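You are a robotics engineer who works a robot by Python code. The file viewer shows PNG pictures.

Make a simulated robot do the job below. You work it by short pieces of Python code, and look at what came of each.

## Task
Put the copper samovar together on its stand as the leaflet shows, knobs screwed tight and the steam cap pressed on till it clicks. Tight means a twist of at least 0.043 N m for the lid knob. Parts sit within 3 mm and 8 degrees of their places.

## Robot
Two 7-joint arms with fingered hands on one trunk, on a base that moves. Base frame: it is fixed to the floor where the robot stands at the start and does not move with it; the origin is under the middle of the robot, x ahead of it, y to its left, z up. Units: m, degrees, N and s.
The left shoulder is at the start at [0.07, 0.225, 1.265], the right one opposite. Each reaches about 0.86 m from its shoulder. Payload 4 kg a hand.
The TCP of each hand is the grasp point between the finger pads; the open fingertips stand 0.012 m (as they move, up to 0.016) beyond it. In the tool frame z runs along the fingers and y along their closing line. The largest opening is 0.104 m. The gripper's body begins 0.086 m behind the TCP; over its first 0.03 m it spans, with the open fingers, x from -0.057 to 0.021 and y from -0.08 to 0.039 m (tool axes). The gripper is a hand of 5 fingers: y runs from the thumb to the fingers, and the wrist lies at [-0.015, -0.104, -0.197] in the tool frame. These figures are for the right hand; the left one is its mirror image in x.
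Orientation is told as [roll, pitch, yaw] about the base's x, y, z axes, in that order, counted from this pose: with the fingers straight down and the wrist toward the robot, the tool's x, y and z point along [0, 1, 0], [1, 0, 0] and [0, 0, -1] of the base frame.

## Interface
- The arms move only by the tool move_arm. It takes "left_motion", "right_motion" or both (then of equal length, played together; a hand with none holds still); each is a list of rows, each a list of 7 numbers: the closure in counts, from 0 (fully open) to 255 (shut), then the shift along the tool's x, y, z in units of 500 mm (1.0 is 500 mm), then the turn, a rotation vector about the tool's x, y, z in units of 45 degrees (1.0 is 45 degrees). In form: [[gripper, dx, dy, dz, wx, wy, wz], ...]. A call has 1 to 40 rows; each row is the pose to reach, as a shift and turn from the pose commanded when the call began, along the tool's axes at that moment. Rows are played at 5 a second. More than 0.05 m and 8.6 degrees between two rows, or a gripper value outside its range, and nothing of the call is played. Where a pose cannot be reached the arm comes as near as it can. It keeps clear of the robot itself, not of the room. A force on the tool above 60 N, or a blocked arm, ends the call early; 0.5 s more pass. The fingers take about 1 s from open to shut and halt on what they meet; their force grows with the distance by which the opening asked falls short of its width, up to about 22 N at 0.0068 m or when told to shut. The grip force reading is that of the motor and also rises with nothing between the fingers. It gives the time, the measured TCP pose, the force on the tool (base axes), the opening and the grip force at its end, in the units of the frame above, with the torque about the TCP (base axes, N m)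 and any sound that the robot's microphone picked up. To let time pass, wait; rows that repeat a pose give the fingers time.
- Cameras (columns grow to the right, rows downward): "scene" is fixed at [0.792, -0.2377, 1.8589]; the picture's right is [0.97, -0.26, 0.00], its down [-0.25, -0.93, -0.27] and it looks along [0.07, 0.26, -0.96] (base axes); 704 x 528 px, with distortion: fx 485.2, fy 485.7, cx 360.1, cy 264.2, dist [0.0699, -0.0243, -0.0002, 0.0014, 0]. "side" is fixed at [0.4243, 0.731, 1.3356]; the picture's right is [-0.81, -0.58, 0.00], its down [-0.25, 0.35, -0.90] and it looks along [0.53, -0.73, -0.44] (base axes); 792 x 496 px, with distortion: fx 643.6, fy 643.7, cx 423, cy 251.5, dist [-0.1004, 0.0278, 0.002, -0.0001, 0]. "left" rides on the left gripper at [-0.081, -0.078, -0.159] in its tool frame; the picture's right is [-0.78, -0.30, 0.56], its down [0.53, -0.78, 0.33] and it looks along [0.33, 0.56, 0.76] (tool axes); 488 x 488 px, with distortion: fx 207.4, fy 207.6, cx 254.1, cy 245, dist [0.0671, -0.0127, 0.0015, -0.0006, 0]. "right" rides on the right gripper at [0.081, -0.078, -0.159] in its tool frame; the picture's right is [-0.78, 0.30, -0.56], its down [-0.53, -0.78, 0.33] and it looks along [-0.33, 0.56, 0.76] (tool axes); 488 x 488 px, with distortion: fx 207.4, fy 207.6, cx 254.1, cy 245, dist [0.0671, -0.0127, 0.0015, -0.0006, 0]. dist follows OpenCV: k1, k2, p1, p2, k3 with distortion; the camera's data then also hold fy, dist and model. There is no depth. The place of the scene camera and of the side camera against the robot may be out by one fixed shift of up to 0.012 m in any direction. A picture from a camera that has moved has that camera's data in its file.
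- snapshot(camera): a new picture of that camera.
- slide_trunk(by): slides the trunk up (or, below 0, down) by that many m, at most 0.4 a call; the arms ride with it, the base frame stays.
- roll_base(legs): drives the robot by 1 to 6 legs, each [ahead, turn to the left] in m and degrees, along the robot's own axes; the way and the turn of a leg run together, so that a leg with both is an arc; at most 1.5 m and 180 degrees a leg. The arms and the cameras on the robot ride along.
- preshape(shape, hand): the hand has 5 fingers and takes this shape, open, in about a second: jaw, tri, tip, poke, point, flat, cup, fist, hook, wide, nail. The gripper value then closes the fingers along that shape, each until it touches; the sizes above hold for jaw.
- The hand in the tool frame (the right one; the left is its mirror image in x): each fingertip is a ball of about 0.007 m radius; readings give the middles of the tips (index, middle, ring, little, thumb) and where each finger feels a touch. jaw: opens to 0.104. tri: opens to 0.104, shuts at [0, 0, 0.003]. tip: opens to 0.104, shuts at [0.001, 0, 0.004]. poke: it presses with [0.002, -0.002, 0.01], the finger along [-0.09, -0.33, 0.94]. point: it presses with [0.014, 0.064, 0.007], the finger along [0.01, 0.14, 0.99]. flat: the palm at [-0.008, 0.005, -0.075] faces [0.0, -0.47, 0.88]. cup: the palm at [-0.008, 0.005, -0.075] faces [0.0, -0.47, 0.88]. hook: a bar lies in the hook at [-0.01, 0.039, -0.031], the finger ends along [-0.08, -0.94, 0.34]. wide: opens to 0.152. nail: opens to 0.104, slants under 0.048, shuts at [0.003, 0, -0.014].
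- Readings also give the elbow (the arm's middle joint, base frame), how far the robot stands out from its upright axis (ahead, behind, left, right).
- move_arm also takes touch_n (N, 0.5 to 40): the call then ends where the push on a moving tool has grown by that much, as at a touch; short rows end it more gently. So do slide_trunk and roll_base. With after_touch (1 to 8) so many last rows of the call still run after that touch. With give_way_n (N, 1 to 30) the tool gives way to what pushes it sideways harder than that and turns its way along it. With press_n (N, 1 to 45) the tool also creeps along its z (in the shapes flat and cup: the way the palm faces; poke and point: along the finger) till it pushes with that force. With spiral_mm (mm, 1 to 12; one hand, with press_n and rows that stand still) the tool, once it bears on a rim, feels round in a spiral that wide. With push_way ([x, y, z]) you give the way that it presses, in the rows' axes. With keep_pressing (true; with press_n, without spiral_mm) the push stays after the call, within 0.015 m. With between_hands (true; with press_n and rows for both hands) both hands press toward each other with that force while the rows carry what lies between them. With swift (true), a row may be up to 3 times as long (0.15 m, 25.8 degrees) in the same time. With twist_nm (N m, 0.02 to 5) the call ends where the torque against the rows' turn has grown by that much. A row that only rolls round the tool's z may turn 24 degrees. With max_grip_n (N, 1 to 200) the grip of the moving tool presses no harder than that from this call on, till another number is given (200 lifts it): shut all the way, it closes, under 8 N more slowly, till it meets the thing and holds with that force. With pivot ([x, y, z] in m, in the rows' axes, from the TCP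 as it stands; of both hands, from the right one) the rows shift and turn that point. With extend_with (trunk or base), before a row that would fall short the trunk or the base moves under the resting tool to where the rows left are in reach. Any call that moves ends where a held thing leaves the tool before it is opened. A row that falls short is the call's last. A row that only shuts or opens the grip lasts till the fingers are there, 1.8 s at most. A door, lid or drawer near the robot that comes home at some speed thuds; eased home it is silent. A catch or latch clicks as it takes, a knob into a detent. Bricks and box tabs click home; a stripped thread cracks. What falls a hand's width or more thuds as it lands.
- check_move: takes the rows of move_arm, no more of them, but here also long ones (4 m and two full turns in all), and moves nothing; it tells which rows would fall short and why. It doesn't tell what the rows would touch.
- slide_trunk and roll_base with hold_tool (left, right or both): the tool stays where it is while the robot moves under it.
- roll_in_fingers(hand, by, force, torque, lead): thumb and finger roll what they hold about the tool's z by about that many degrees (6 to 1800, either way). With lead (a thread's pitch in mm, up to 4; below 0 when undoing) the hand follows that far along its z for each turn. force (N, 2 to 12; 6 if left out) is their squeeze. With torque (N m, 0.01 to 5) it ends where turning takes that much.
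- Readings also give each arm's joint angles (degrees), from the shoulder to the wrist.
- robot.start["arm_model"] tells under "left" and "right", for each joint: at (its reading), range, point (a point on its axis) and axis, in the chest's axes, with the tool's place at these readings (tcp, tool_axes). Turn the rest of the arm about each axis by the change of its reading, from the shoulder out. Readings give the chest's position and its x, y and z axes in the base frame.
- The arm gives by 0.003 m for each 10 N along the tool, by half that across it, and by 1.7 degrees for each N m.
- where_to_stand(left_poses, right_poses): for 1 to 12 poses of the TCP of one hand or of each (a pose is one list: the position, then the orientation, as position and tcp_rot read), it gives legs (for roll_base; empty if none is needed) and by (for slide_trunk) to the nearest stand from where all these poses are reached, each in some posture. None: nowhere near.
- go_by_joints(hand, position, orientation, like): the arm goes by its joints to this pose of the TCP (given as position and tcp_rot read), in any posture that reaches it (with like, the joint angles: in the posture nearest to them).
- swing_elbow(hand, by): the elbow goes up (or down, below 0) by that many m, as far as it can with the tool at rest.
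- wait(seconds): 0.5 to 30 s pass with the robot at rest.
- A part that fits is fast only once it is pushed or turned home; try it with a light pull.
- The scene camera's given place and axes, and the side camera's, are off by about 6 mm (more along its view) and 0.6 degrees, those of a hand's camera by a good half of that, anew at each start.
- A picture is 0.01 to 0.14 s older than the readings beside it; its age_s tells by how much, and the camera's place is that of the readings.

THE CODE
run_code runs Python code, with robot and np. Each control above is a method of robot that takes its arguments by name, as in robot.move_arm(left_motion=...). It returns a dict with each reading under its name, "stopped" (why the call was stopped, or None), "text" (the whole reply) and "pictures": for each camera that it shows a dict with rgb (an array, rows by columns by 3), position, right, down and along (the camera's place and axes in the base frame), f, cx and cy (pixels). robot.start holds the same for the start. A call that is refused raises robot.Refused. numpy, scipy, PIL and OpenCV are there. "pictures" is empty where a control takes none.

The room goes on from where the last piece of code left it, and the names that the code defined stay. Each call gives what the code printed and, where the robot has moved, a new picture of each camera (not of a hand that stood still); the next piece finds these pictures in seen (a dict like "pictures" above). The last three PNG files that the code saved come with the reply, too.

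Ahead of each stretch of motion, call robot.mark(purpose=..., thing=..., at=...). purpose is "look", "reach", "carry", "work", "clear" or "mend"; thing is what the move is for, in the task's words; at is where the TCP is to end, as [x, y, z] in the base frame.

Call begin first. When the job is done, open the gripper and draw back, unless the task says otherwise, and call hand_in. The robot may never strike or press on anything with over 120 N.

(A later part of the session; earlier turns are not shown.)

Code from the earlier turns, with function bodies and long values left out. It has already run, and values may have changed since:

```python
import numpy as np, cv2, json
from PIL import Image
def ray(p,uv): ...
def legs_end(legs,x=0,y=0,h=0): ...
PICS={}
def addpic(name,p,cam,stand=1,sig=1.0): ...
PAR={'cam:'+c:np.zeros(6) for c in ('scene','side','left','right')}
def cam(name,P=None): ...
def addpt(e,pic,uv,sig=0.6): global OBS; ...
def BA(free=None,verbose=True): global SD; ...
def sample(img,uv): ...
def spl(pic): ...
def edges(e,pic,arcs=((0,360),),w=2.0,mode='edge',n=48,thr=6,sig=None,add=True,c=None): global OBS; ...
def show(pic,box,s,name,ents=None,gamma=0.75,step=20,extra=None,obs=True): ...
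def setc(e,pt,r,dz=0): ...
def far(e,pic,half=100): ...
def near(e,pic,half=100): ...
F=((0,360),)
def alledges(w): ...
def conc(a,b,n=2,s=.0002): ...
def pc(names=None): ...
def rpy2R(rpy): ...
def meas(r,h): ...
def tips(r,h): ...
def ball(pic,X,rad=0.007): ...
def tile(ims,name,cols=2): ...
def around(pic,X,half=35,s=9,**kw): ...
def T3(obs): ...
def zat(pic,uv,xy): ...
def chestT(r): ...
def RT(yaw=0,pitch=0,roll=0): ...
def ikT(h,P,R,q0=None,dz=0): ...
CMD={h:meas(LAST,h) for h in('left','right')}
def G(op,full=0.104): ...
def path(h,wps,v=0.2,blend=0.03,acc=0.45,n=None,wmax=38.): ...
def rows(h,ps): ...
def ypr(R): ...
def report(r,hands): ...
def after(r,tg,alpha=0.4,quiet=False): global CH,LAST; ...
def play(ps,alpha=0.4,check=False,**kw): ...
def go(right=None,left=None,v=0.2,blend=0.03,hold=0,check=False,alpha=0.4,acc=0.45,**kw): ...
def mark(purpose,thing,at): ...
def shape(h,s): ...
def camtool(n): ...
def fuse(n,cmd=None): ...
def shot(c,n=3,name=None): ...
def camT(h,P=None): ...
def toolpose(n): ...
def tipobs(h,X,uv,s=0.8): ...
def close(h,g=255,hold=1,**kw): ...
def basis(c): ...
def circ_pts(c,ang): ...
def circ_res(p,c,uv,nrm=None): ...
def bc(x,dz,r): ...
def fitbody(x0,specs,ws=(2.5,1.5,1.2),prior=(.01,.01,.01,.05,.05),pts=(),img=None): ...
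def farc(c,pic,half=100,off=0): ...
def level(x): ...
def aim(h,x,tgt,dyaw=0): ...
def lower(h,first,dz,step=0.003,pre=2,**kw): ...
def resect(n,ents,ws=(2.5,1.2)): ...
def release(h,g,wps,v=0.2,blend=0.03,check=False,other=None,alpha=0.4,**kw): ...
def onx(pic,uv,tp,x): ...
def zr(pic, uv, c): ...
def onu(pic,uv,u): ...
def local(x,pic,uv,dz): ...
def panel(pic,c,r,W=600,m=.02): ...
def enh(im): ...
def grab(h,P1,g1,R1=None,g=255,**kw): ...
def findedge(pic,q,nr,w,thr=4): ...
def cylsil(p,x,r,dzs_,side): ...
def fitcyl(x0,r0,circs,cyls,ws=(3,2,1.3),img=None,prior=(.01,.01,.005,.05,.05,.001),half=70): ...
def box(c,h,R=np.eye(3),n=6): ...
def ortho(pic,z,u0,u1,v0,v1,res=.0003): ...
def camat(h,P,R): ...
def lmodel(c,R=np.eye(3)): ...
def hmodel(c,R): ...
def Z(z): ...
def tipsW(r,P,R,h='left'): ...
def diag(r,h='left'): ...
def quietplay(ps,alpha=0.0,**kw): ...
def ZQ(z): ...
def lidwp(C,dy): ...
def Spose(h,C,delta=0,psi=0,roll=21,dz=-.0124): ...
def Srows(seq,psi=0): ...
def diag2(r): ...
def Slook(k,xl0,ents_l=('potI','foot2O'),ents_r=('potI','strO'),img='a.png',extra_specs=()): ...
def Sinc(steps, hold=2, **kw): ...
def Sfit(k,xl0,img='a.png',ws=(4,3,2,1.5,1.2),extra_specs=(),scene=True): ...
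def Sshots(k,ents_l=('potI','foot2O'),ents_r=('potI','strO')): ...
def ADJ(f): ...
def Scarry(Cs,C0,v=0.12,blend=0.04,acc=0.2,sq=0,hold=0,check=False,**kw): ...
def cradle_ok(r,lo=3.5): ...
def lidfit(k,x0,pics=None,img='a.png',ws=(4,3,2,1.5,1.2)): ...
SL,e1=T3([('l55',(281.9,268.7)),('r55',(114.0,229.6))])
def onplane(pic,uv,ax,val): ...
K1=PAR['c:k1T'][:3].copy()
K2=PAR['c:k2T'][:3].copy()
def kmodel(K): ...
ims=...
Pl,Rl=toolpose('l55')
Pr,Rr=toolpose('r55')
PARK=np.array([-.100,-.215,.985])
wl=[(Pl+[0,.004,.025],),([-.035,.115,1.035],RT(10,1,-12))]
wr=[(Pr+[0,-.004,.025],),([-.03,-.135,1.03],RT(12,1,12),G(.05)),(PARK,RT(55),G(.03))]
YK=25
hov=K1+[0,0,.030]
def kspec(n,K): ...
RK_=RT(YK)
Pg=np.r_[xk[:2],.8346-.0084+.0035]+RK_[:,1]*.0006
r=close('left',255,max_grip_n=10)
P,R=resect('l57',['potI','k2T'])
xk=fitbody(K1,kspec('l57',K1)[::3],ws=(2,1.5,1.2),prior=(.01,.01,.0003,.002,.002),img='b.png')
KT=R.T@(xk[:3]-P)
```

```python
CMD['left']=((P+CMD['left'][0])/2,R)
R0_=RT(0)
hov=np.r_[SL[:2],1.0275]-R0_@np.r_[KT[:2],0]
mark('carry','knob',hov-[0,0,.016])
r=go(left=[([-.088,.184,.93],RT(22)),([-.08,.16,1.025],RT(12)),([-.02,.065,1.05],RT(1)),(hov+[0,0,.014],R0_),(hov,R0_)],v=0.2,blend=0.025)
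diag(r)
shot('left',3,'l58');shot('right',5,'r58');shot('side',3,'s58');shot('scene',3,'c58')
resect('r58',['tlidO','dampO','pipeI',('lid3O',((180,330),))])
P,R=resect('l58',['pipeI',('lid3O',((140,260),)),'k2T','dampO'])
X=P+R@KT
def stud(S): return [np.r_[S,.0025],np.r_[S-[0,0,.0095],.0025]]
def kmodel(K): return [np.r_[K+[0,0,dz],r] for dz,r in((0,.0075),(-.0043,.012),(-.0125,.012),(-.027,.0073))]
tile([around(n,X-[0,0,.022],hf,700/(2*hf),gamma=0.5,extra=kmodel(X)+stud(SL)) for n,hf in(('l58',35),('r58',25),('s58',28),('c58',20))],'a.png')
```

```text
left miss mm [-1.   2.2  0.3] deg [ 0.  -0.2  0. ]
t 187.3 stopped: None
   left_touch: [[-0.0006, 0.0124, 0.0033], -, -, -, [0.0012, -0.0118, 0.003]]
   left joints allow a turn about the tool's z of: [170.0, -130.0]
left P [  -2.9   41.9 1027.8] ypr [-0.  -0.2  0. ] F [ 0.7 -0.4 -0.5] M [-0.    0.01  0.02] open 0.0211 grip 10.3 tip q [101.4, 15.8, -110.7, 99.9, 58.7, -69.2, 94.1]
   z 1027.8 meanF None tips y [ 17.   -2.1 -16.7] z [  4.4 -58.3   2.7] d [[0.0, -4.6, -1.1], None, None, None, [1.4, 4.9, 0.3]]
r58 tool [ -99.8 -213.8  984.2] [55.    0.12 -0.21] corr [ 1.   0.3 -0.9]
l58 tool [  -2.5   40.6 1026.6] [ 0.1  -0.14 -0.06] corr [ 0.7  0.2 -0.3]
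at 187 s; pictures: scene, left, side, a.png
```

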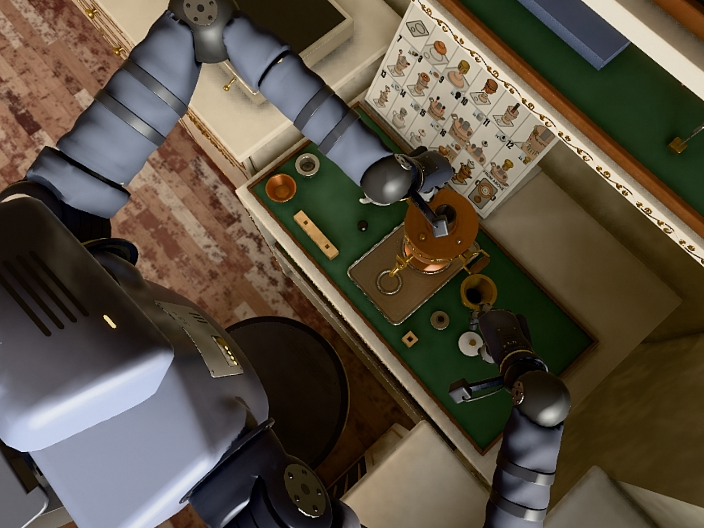

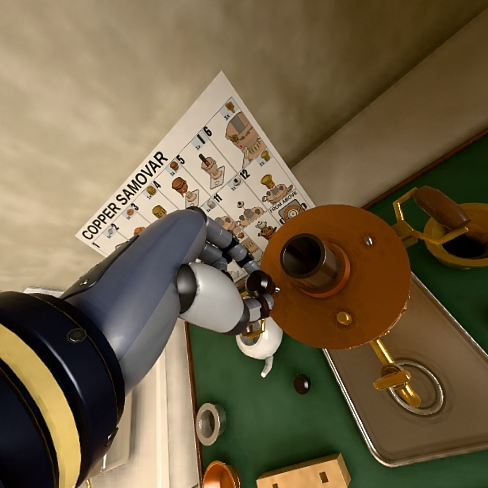

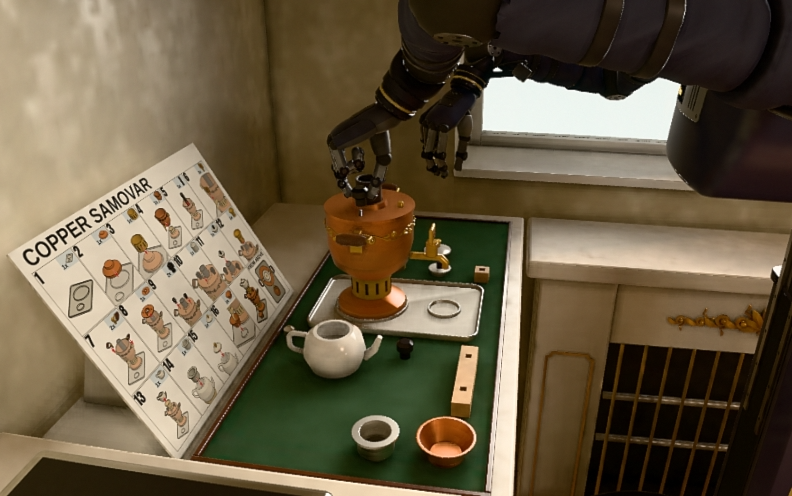

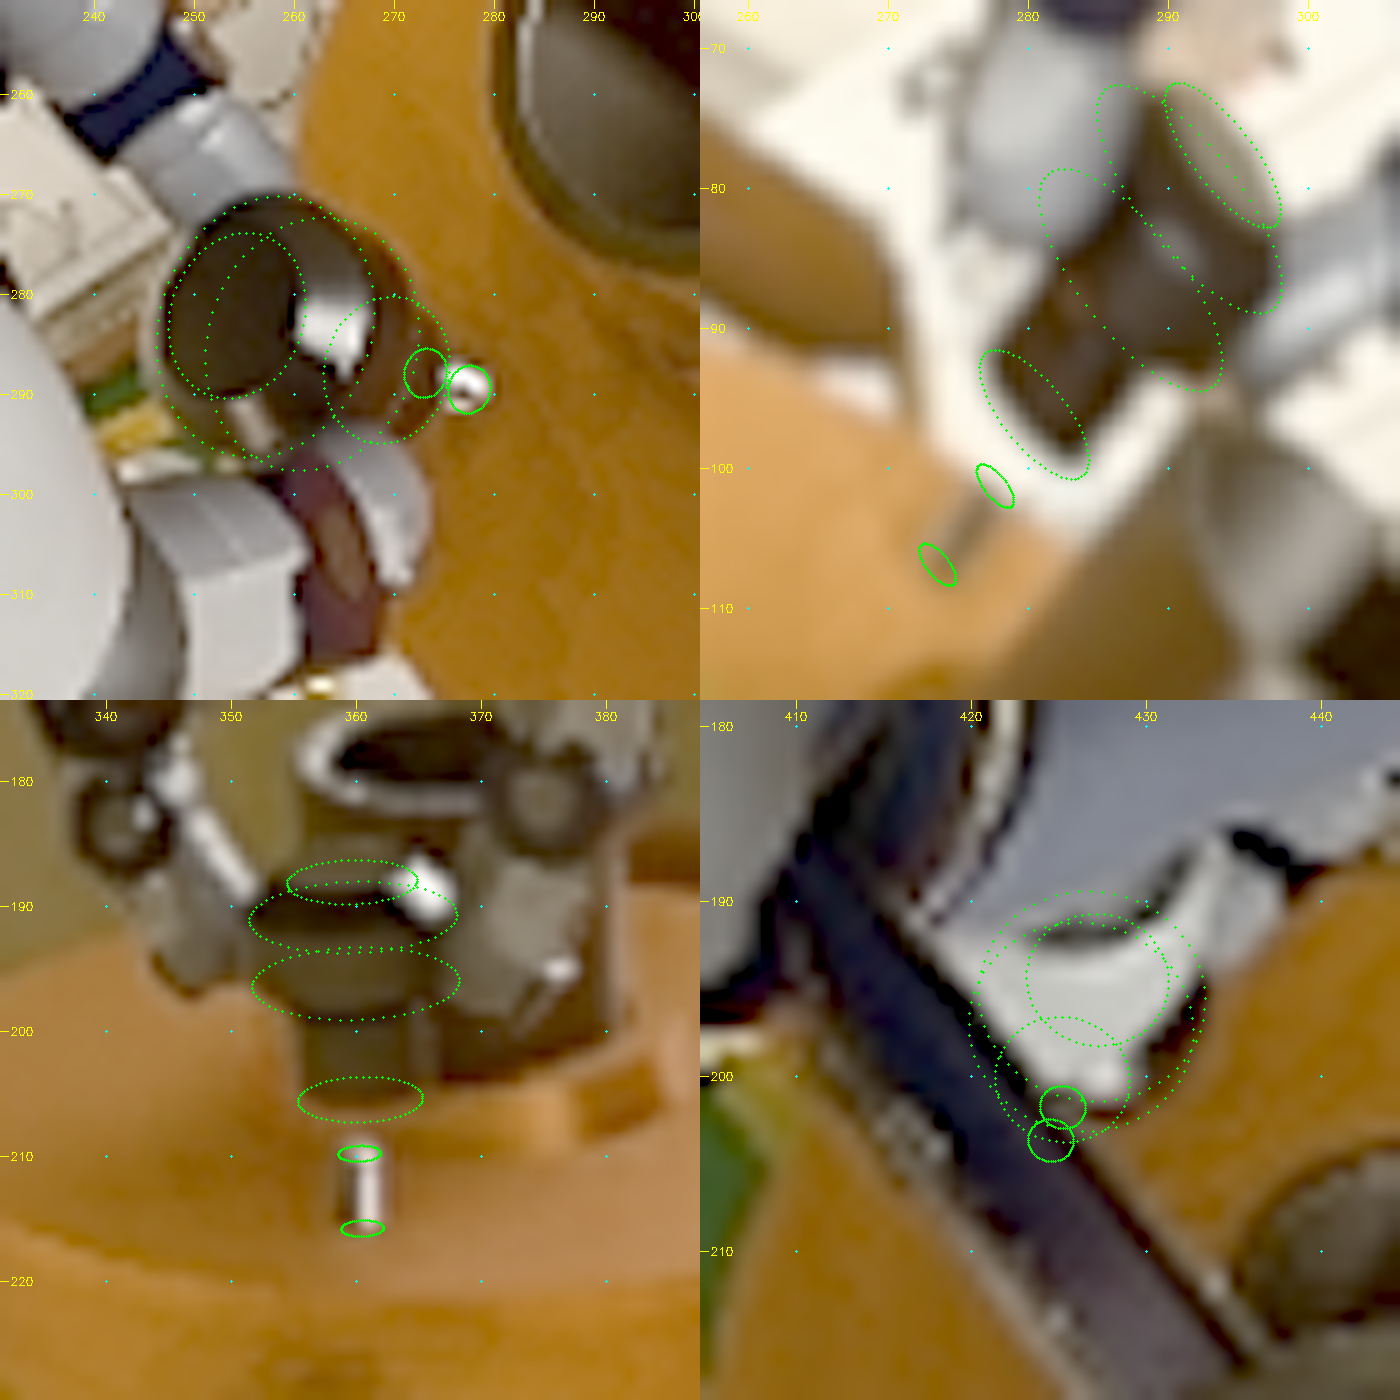

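```python
CMD['left']=(P,R)
R1=RT(0,-1.3);P1=np.array([SL[0]-.0009+.0003,SL[1]-.0004,1.023])
r=lower('left',(P1,R1),.015,step=.0025,pre=1,touch_n=3);diag(r)
shot('left',3,'l59');shot('right',5,'r59');shot('side',3,'s59')
PAR['pic:r59']=PAR['pic:r58'].copy()
resect('r59',['tlidO','dampO','pipeI',('lid3O',((180,330),))])
P,R=resect('l59',['pipeI',('lid3O',((140,260),)),'k2T','dampO'])
X=P+R@KT;print(X)
tile([around(n,X-[0,0,.016],hf,700/(2*hf),gamma=0.5,extra=kmodel(X)+stud(SL)) for n,hf in(('l59',35),('r59',25),('s59',28))],'a.png')
```

```text
left miss mm [-0.1  0.9  2.9] deg [ 0.2 -0.1 -0.2]
t 189.5 stopped: stopped in row 7 (left hand): the force on the tool changed by as much as was asked; the commanded pose now lies on the row's line, as far along as the tool got
   left_touch: [[-0.0012, 0.0134, 0.0035], -, -, -, [0.0, -0.0118, 0.0028]]
   left joints allow a turn about the tool's z of: [50.0, -130.0]
   stopped in row 7 (left hand): the force on the tool changed by as much as was asked; the commanded pose now lies on the row's line, as far along as the tool got
left P [  -1.7   40.6 1010.9] ypr [-0.2 -1.4  0.2] F [-0.8 -0.2  0.9] M [ 0.04 -0.01  0.02] open 0.0215 grip 9.7 tip q [99.5, 15.5, -111.7, 100.1, 55.0, -68.9, 96.0]
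   z 1010.9 meanF None tips y [ 17.   -2.1 -16.7] z [  4.4 -58.3   2.7] d [[-0.6, -3.6, -0.9], None, None, None, [0.2, 4.9, 0.1]]
r59 tool [ -99.9 -214.   984.3] [54.97  0.12 -0.17] corr [ 1.1  0.3 -0.7]
l59 tool [  -1.8   39.5 1011.4] [-0.28 -1.41  0.22] corr [0.8 0.7 0.7]
[-0.0009  0.0399  1.0157]
at 189 s; pictures: scene, left, side, a.png
```

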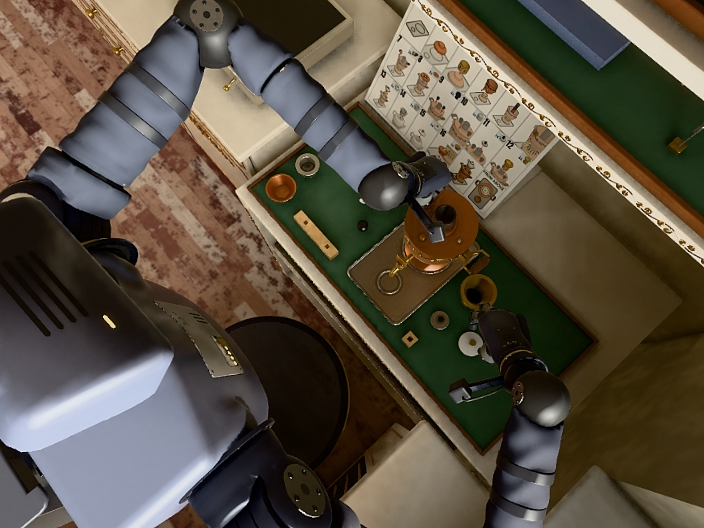

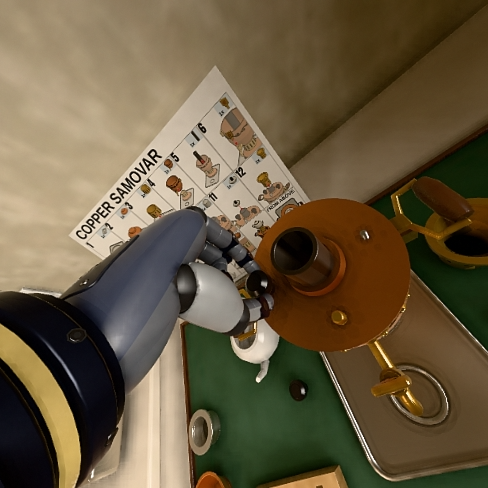

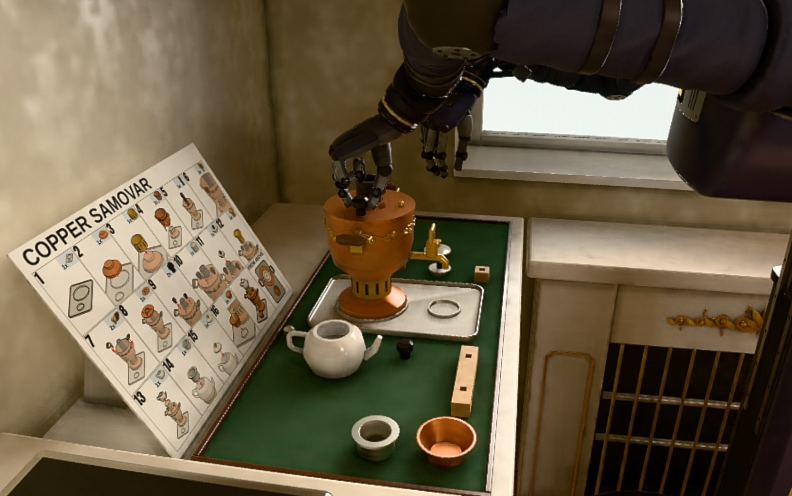

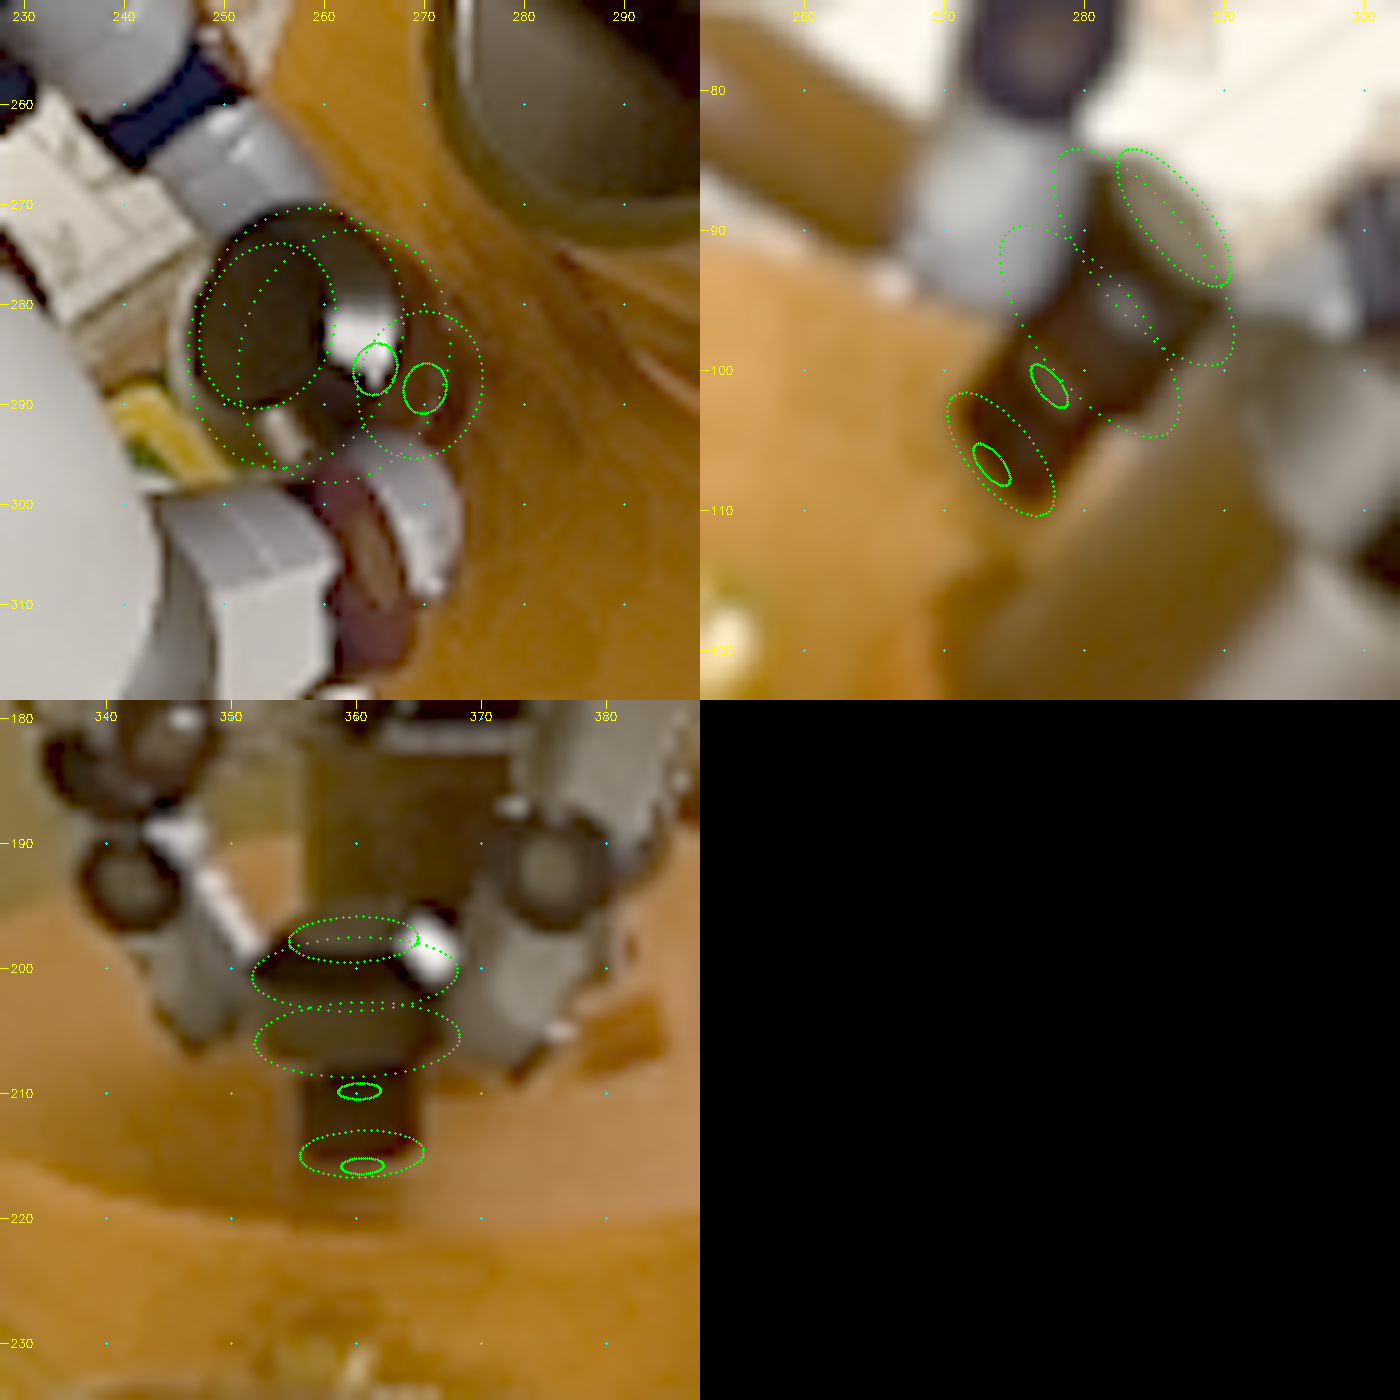

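```python
mark('work','knob',P-[0,0,.0025])
r=robot.roll_in_fingers(hand='left',by=900,force=8,torque=0.06,lead=1.5)
after(r,{},quiet=True);report(r,['left']);print(r['text'][-500:]);print(r['left_fingertips'])
shot('left',3,'l60');shot('right',5,'r60');shot('side',3,'s60')
PAR['pic:r60']=PAR['pic:r59'].copy()
resect('r60',['tlidO','dampO','pipeI',('lid3O',((180,330),))])
P,R=resect('l60',['pipeI',('lid3O',((140,260),)),'k2T','dampO'])
X=np.r_[SL[:2],1.0137]
tile([around(n,X-[0,0,.014],hf,700/(2*hf),gamma=0.5,extra=kmodel(X)) for n,hf in(('l60',35),('r60',25),('s60',28))],'a.png')
```

```text
t 227.4 stopped: the twist at the wrist rose to the torque asked for
   left_touch: [[-0.004, 0.0184, 0.0041], -, -, -, -]
   fingers rolled: 795.0
   strokes: 19
   stopped: the twist at the wrist rose to the torque asked for
left P [  -2.    40.6 1009. ] ypr [-0.4 -1.4  0.2] F [-0.3 -3.2 -0.3] M [-0.01  0.    0.01] open 0.0255 grip 0.1 tip q [99.1, 15.4, -111.8, 99.9, 54.6, -68.6, 96.0]
0.0617], [-0.0007, -0.0226, 0.0027]]
right_joint angles: [21.8, 60.9, -22.0, 116.3, 79.1, -68.9, -20.7]
right_elbow: [0.8701, -0.5585, 1.1166]
trunk travel left (down, up): [-0.761, 0.179]
robot x, y, heading: [0.5054, -0.1709, 26.8]
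stands out: [0.607, 0.27, 0.36, 0.591]
chest position: [0.5058, -0.1721, 1.2671]
chest axes: [[0.8921, 0.4519, -0.0001], [-0.4519, 0.8921, 0.0006], [0.0004, -0.0005, 1.0]]
fingers rolled: 795.0
strokes: 19
stopped: the twist at the wrist rose to the torque asked for
[[-0.0089, 0.019, 0.0044], [0.0078, -0.0027, -0.0504], [0.0258, -0.0054, -0.0594], [0.0361, -0.0071, -0.0646], [0.0082, -0.0198, 0.0031]]
r60 tool [-100.  -214.5  985.3] [55.14  0.1  -0.17] corr [-0.1  0.4 -0.1]
l60 tool [  -2.4   39.8 1008.6] [-0.41 -1.43  0.15] corr [-0.2  0.1  0. ]
at 228 s; pictures: scene, left, side, a.png
```

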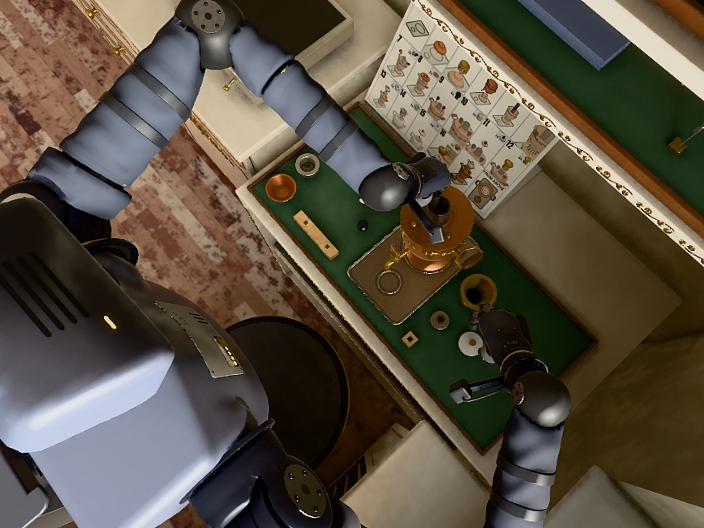

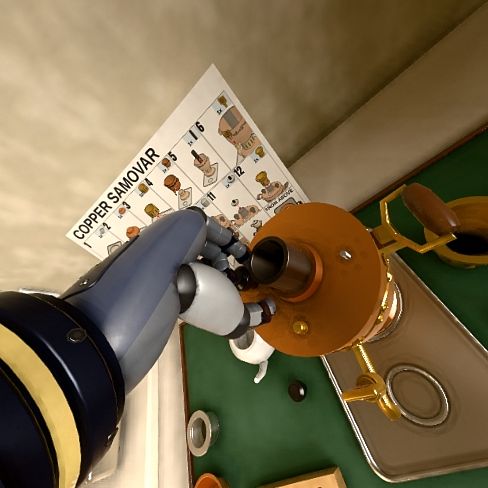

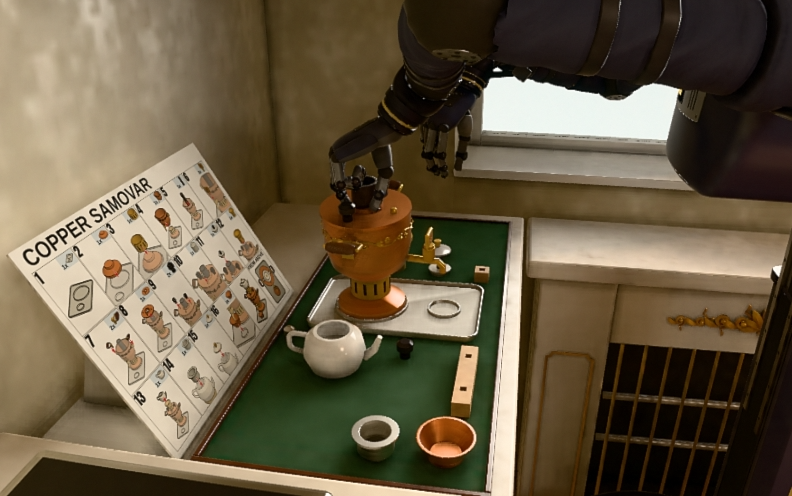

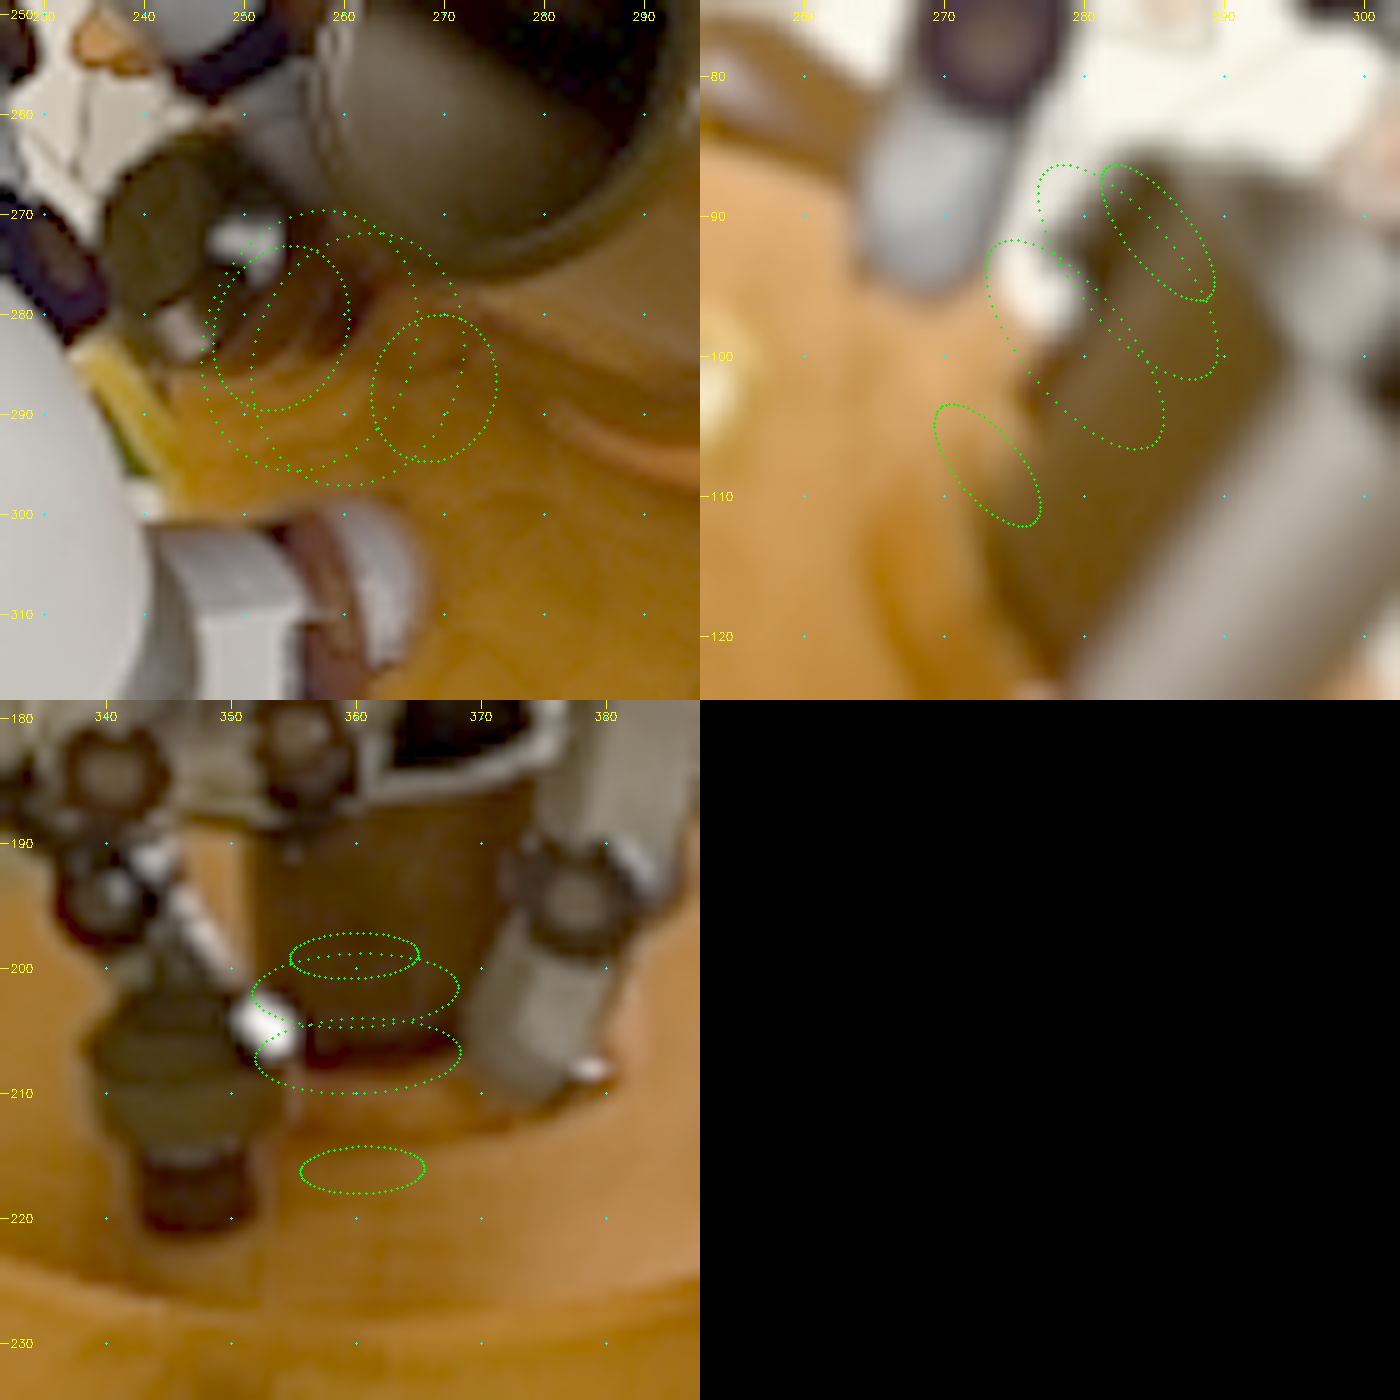

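```python
import inspect
for c,n in [('left','l61'),('right','r61'),('side','s61'),('scene','c61')]: shot(c,6,n)
Image.fromarray(np.clip(PICS['l61']['rgb'],0,255).astype(np.uint8)).resize((976,976),Image.LANCZOS).save('a.png')
Image.fromarray(np.clip(PICS['r61']['rgb'],0,255).astype(np.uint8)).resize((976,976),Image.LANCZOS).save('b.png')
Image.fromarray(np.clip(PICS['s61']['rgb'],0,255).astype(np.uint8)).resize((1584,992),Image.LANCZOS).save('c.png')
```

```text
at 228 s; pictures: a.png, b.png, c.png
```

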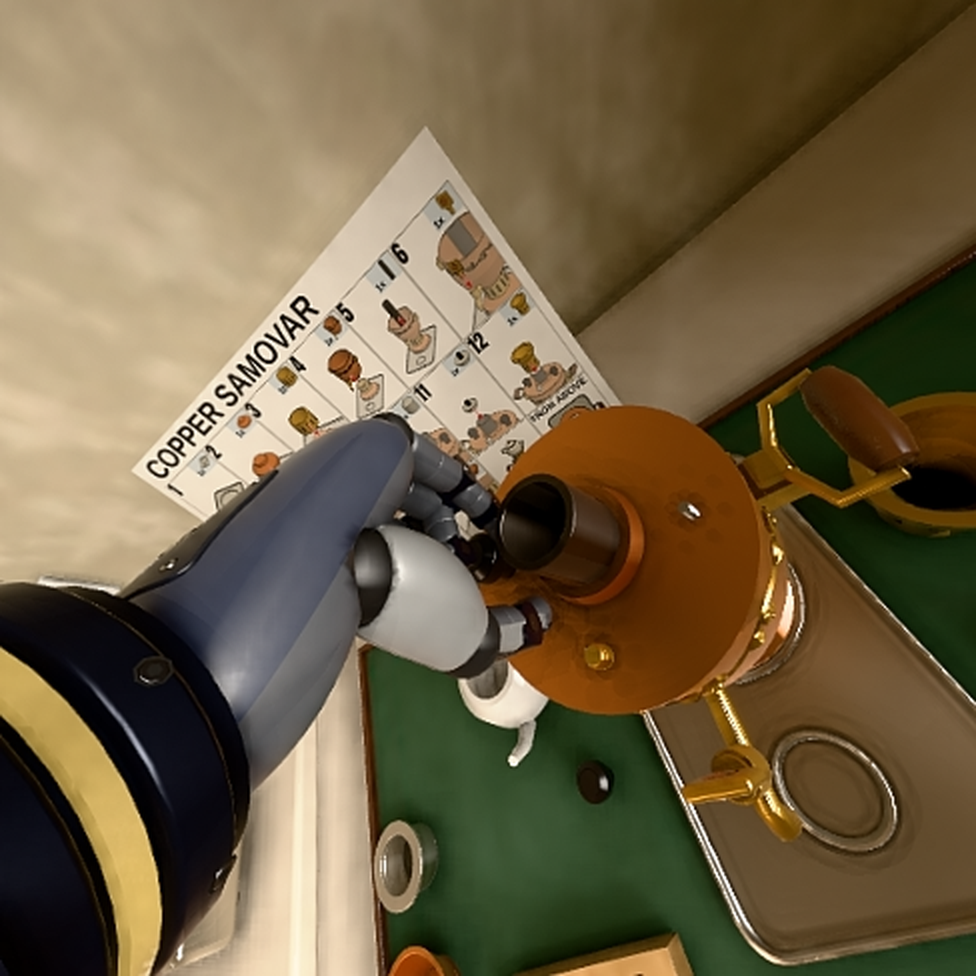

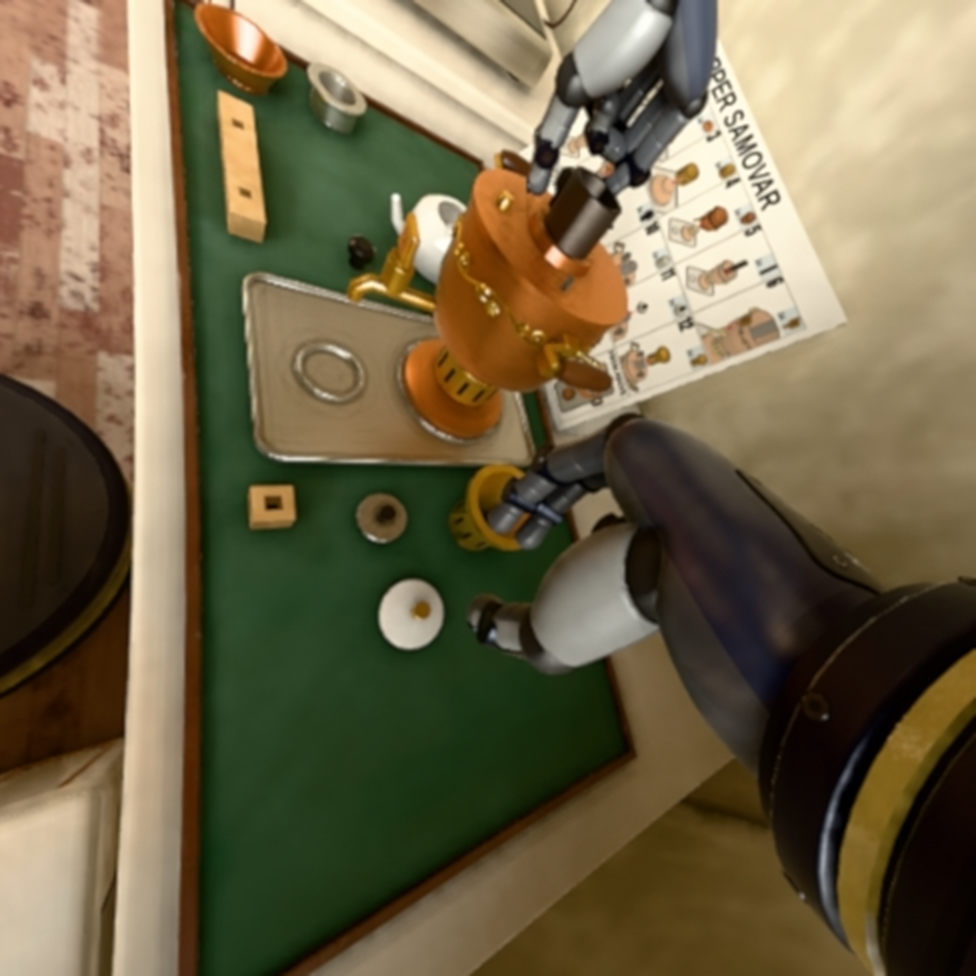

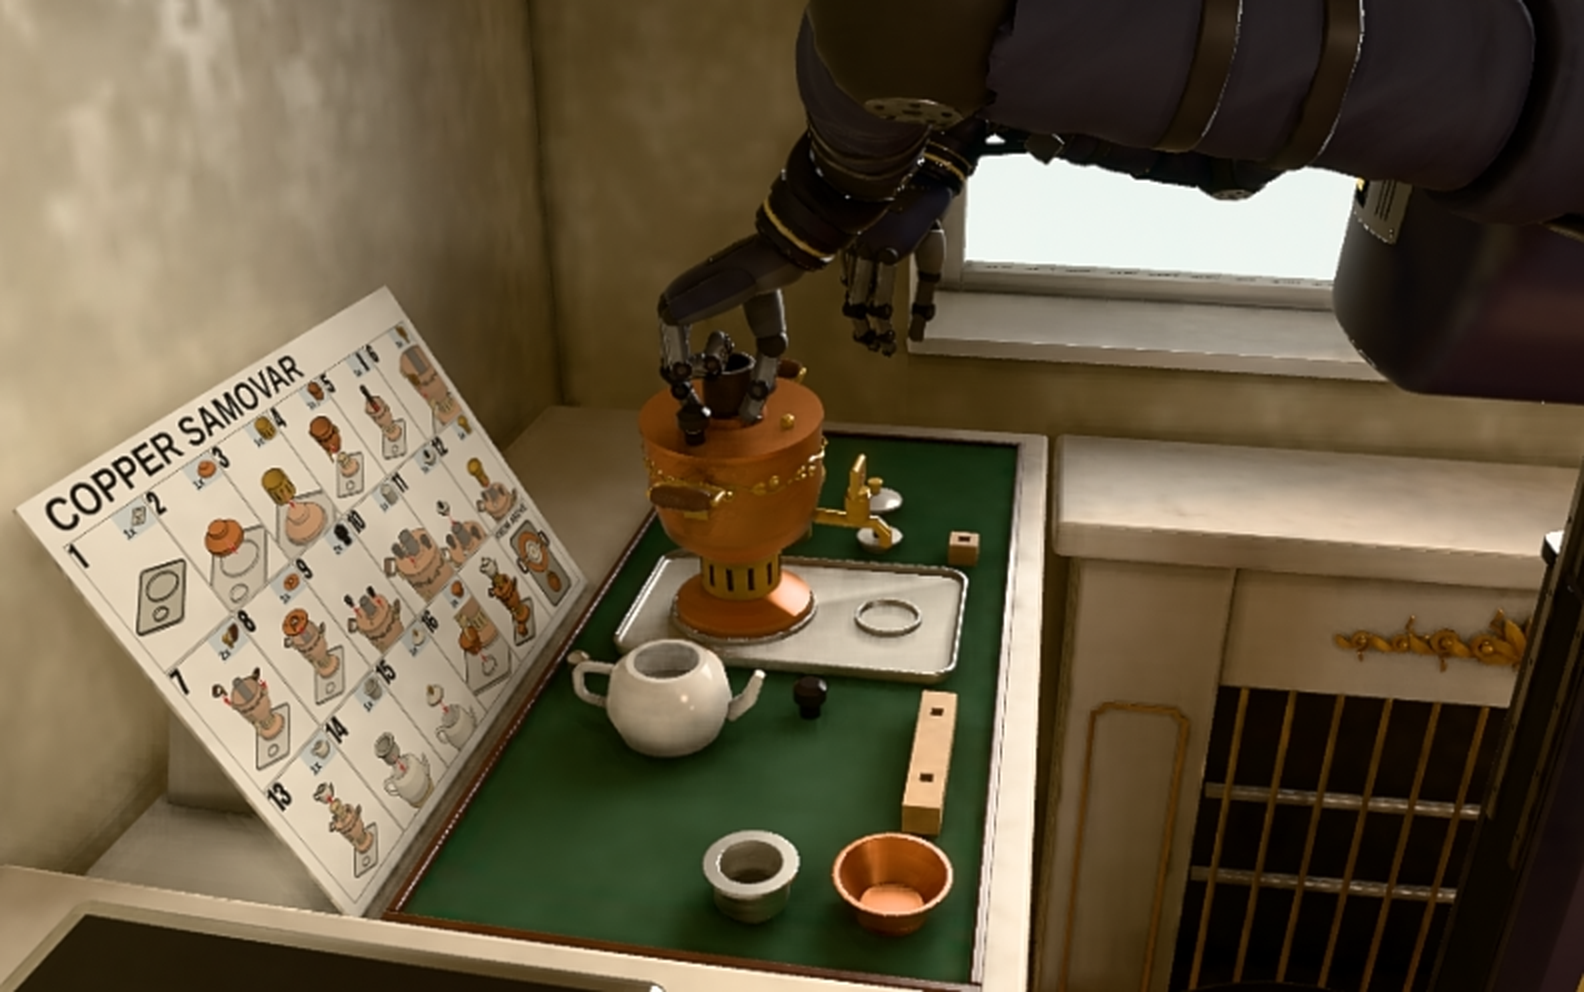

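```python
print({k:(v*1e3).round(1) for k,v in PAR.items() if k.startswith('c:')})
a=show('r61',(90,60,330,300),4,None,ents=['foot2O','neck2O','ringS','ringB','lid3O','pipeI','dampO','tlidO','k2T','strO','bowlO','potI','crownO'],obs=False)
b=show('s61',(280,130,490,340),4.6,None,ents=['foot2O','neck2O','ringS','ringB','lid3O','pipeI','dampO','tlidO','k2T','strO','bowlO','potI'],obs=False)
Image.fromarray(a).save('a.png');Image.fromarray(b).save('b.png')
c=show('l61',(180,180,488,488),3.2,None,ents=['foot2O','neck2O','ringS','ringB','lid3O','pipeI','dampO','tlidO','k2T','strO','bowlO','potI','crownO'],obs=False)
Image.fromarray(c).save('c.png')
```

```text
{'c:lidO': array([ 29.8, 290.2, 817.9,  70.3]), 'c:lidI': array([ 29.8, 290.3, 826.1,  20.3]), 'c:strO': array([-85. , 322.1, 835.9,  28.3]), 'c:strI': array([-85. , 322.2, 835.9,  18.7]), 'c:bowlO': array([-168. ,  316.1,  834.8,   35.2]), 'c:potI': array([ 10.6, 166.5, 867.3,  22.7]), 'c:crownO': array([  -4.6, -151.7,  872.1,   38.1]), 'c:crownI': array([  -4.6, -152. ,  870.6,   29. ]), 'c:neckO': array([-164.2, -208.5,  844.3,   32.7]), 'c:neckI': array([-164.2, -208.4,  844.4,   28. ]), 'c:footT': array([-143. , -322.7,  844.8,   26.9]), 'c:footO': array([-142.9, -322.7,  820.5,   55.1]), 'c:bodyO': array([  51. , -293.2,  927.6,   68. ]), 'c:pipeO': array([  90.3, -140.6,  957.3,   19.9]), 'c:dampO': array([ -94.9, -142.9,  819. ,   20.4]), 'c:tlidO': array([ -79. , -222.5,  817.4,   26.2]), 'c:ringB': array([ -0.3,  -7.2, 812.5,  58.4]), 'c:ringS': array([-121. ,   -8.5,  812.5,   25.5]), 'c:foot2T': array([ -1.2,  -7.4, 848.1,  26.6]), 'c:foot2O': array([ -1.1,  -7.5, 823.6,  54.9]), 'c:neck2O': array([ -1.1,  -7.4, 873.8,  32.4]), 'c:neck2I': array([ -1.1,  -7.5, 873.9,  28.8]), 'c:sockO': array([  51.1, -293.2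,  843.7,   24.5]), 'c:bodyI': array([  51. , -293.1,  927.8,   63.9]), 'c:body2O': array([ -1.8,  -8.1, 983.6,  67.9]), 'c:body2I': array([ -1.8,  -8.1, 983.6,  64.3]), 'c:sock2O': array([ -1.9,  -8. , 893.4,  27.1]), 'c:sock2I': array([ -1.8,  -8.1, 893.4,  22.6]), 'c:lid2I': array([-176.8,  180.2,  848.3,   20.6]), 'c:lid2O': array([-176.7,  180.1,  840.2,   70.3]), 'c:lid3O': array([ -2.3,  -8.5, 986.6,  70.1]), 'c:pipeT': array([  -1.3,   -8. , 1029.7,   19.5]), 'c:pipeI': array([  -1.8,   -7.8, 1029.4,   16.3]), 'c:k1T': array([-83.2, 182.2, 834.6,   7.5]), 'c:k1S': array([-83. , 182. , 830.2,  12. ]), 'c:k2T': array([-82.5, 127.5, 834.5,   7.5]), 'c:k2S': array([-82.3, 127.2, 830.3,  12. ])}
at 228 s; pictures: a.png, b.png, c.png
```

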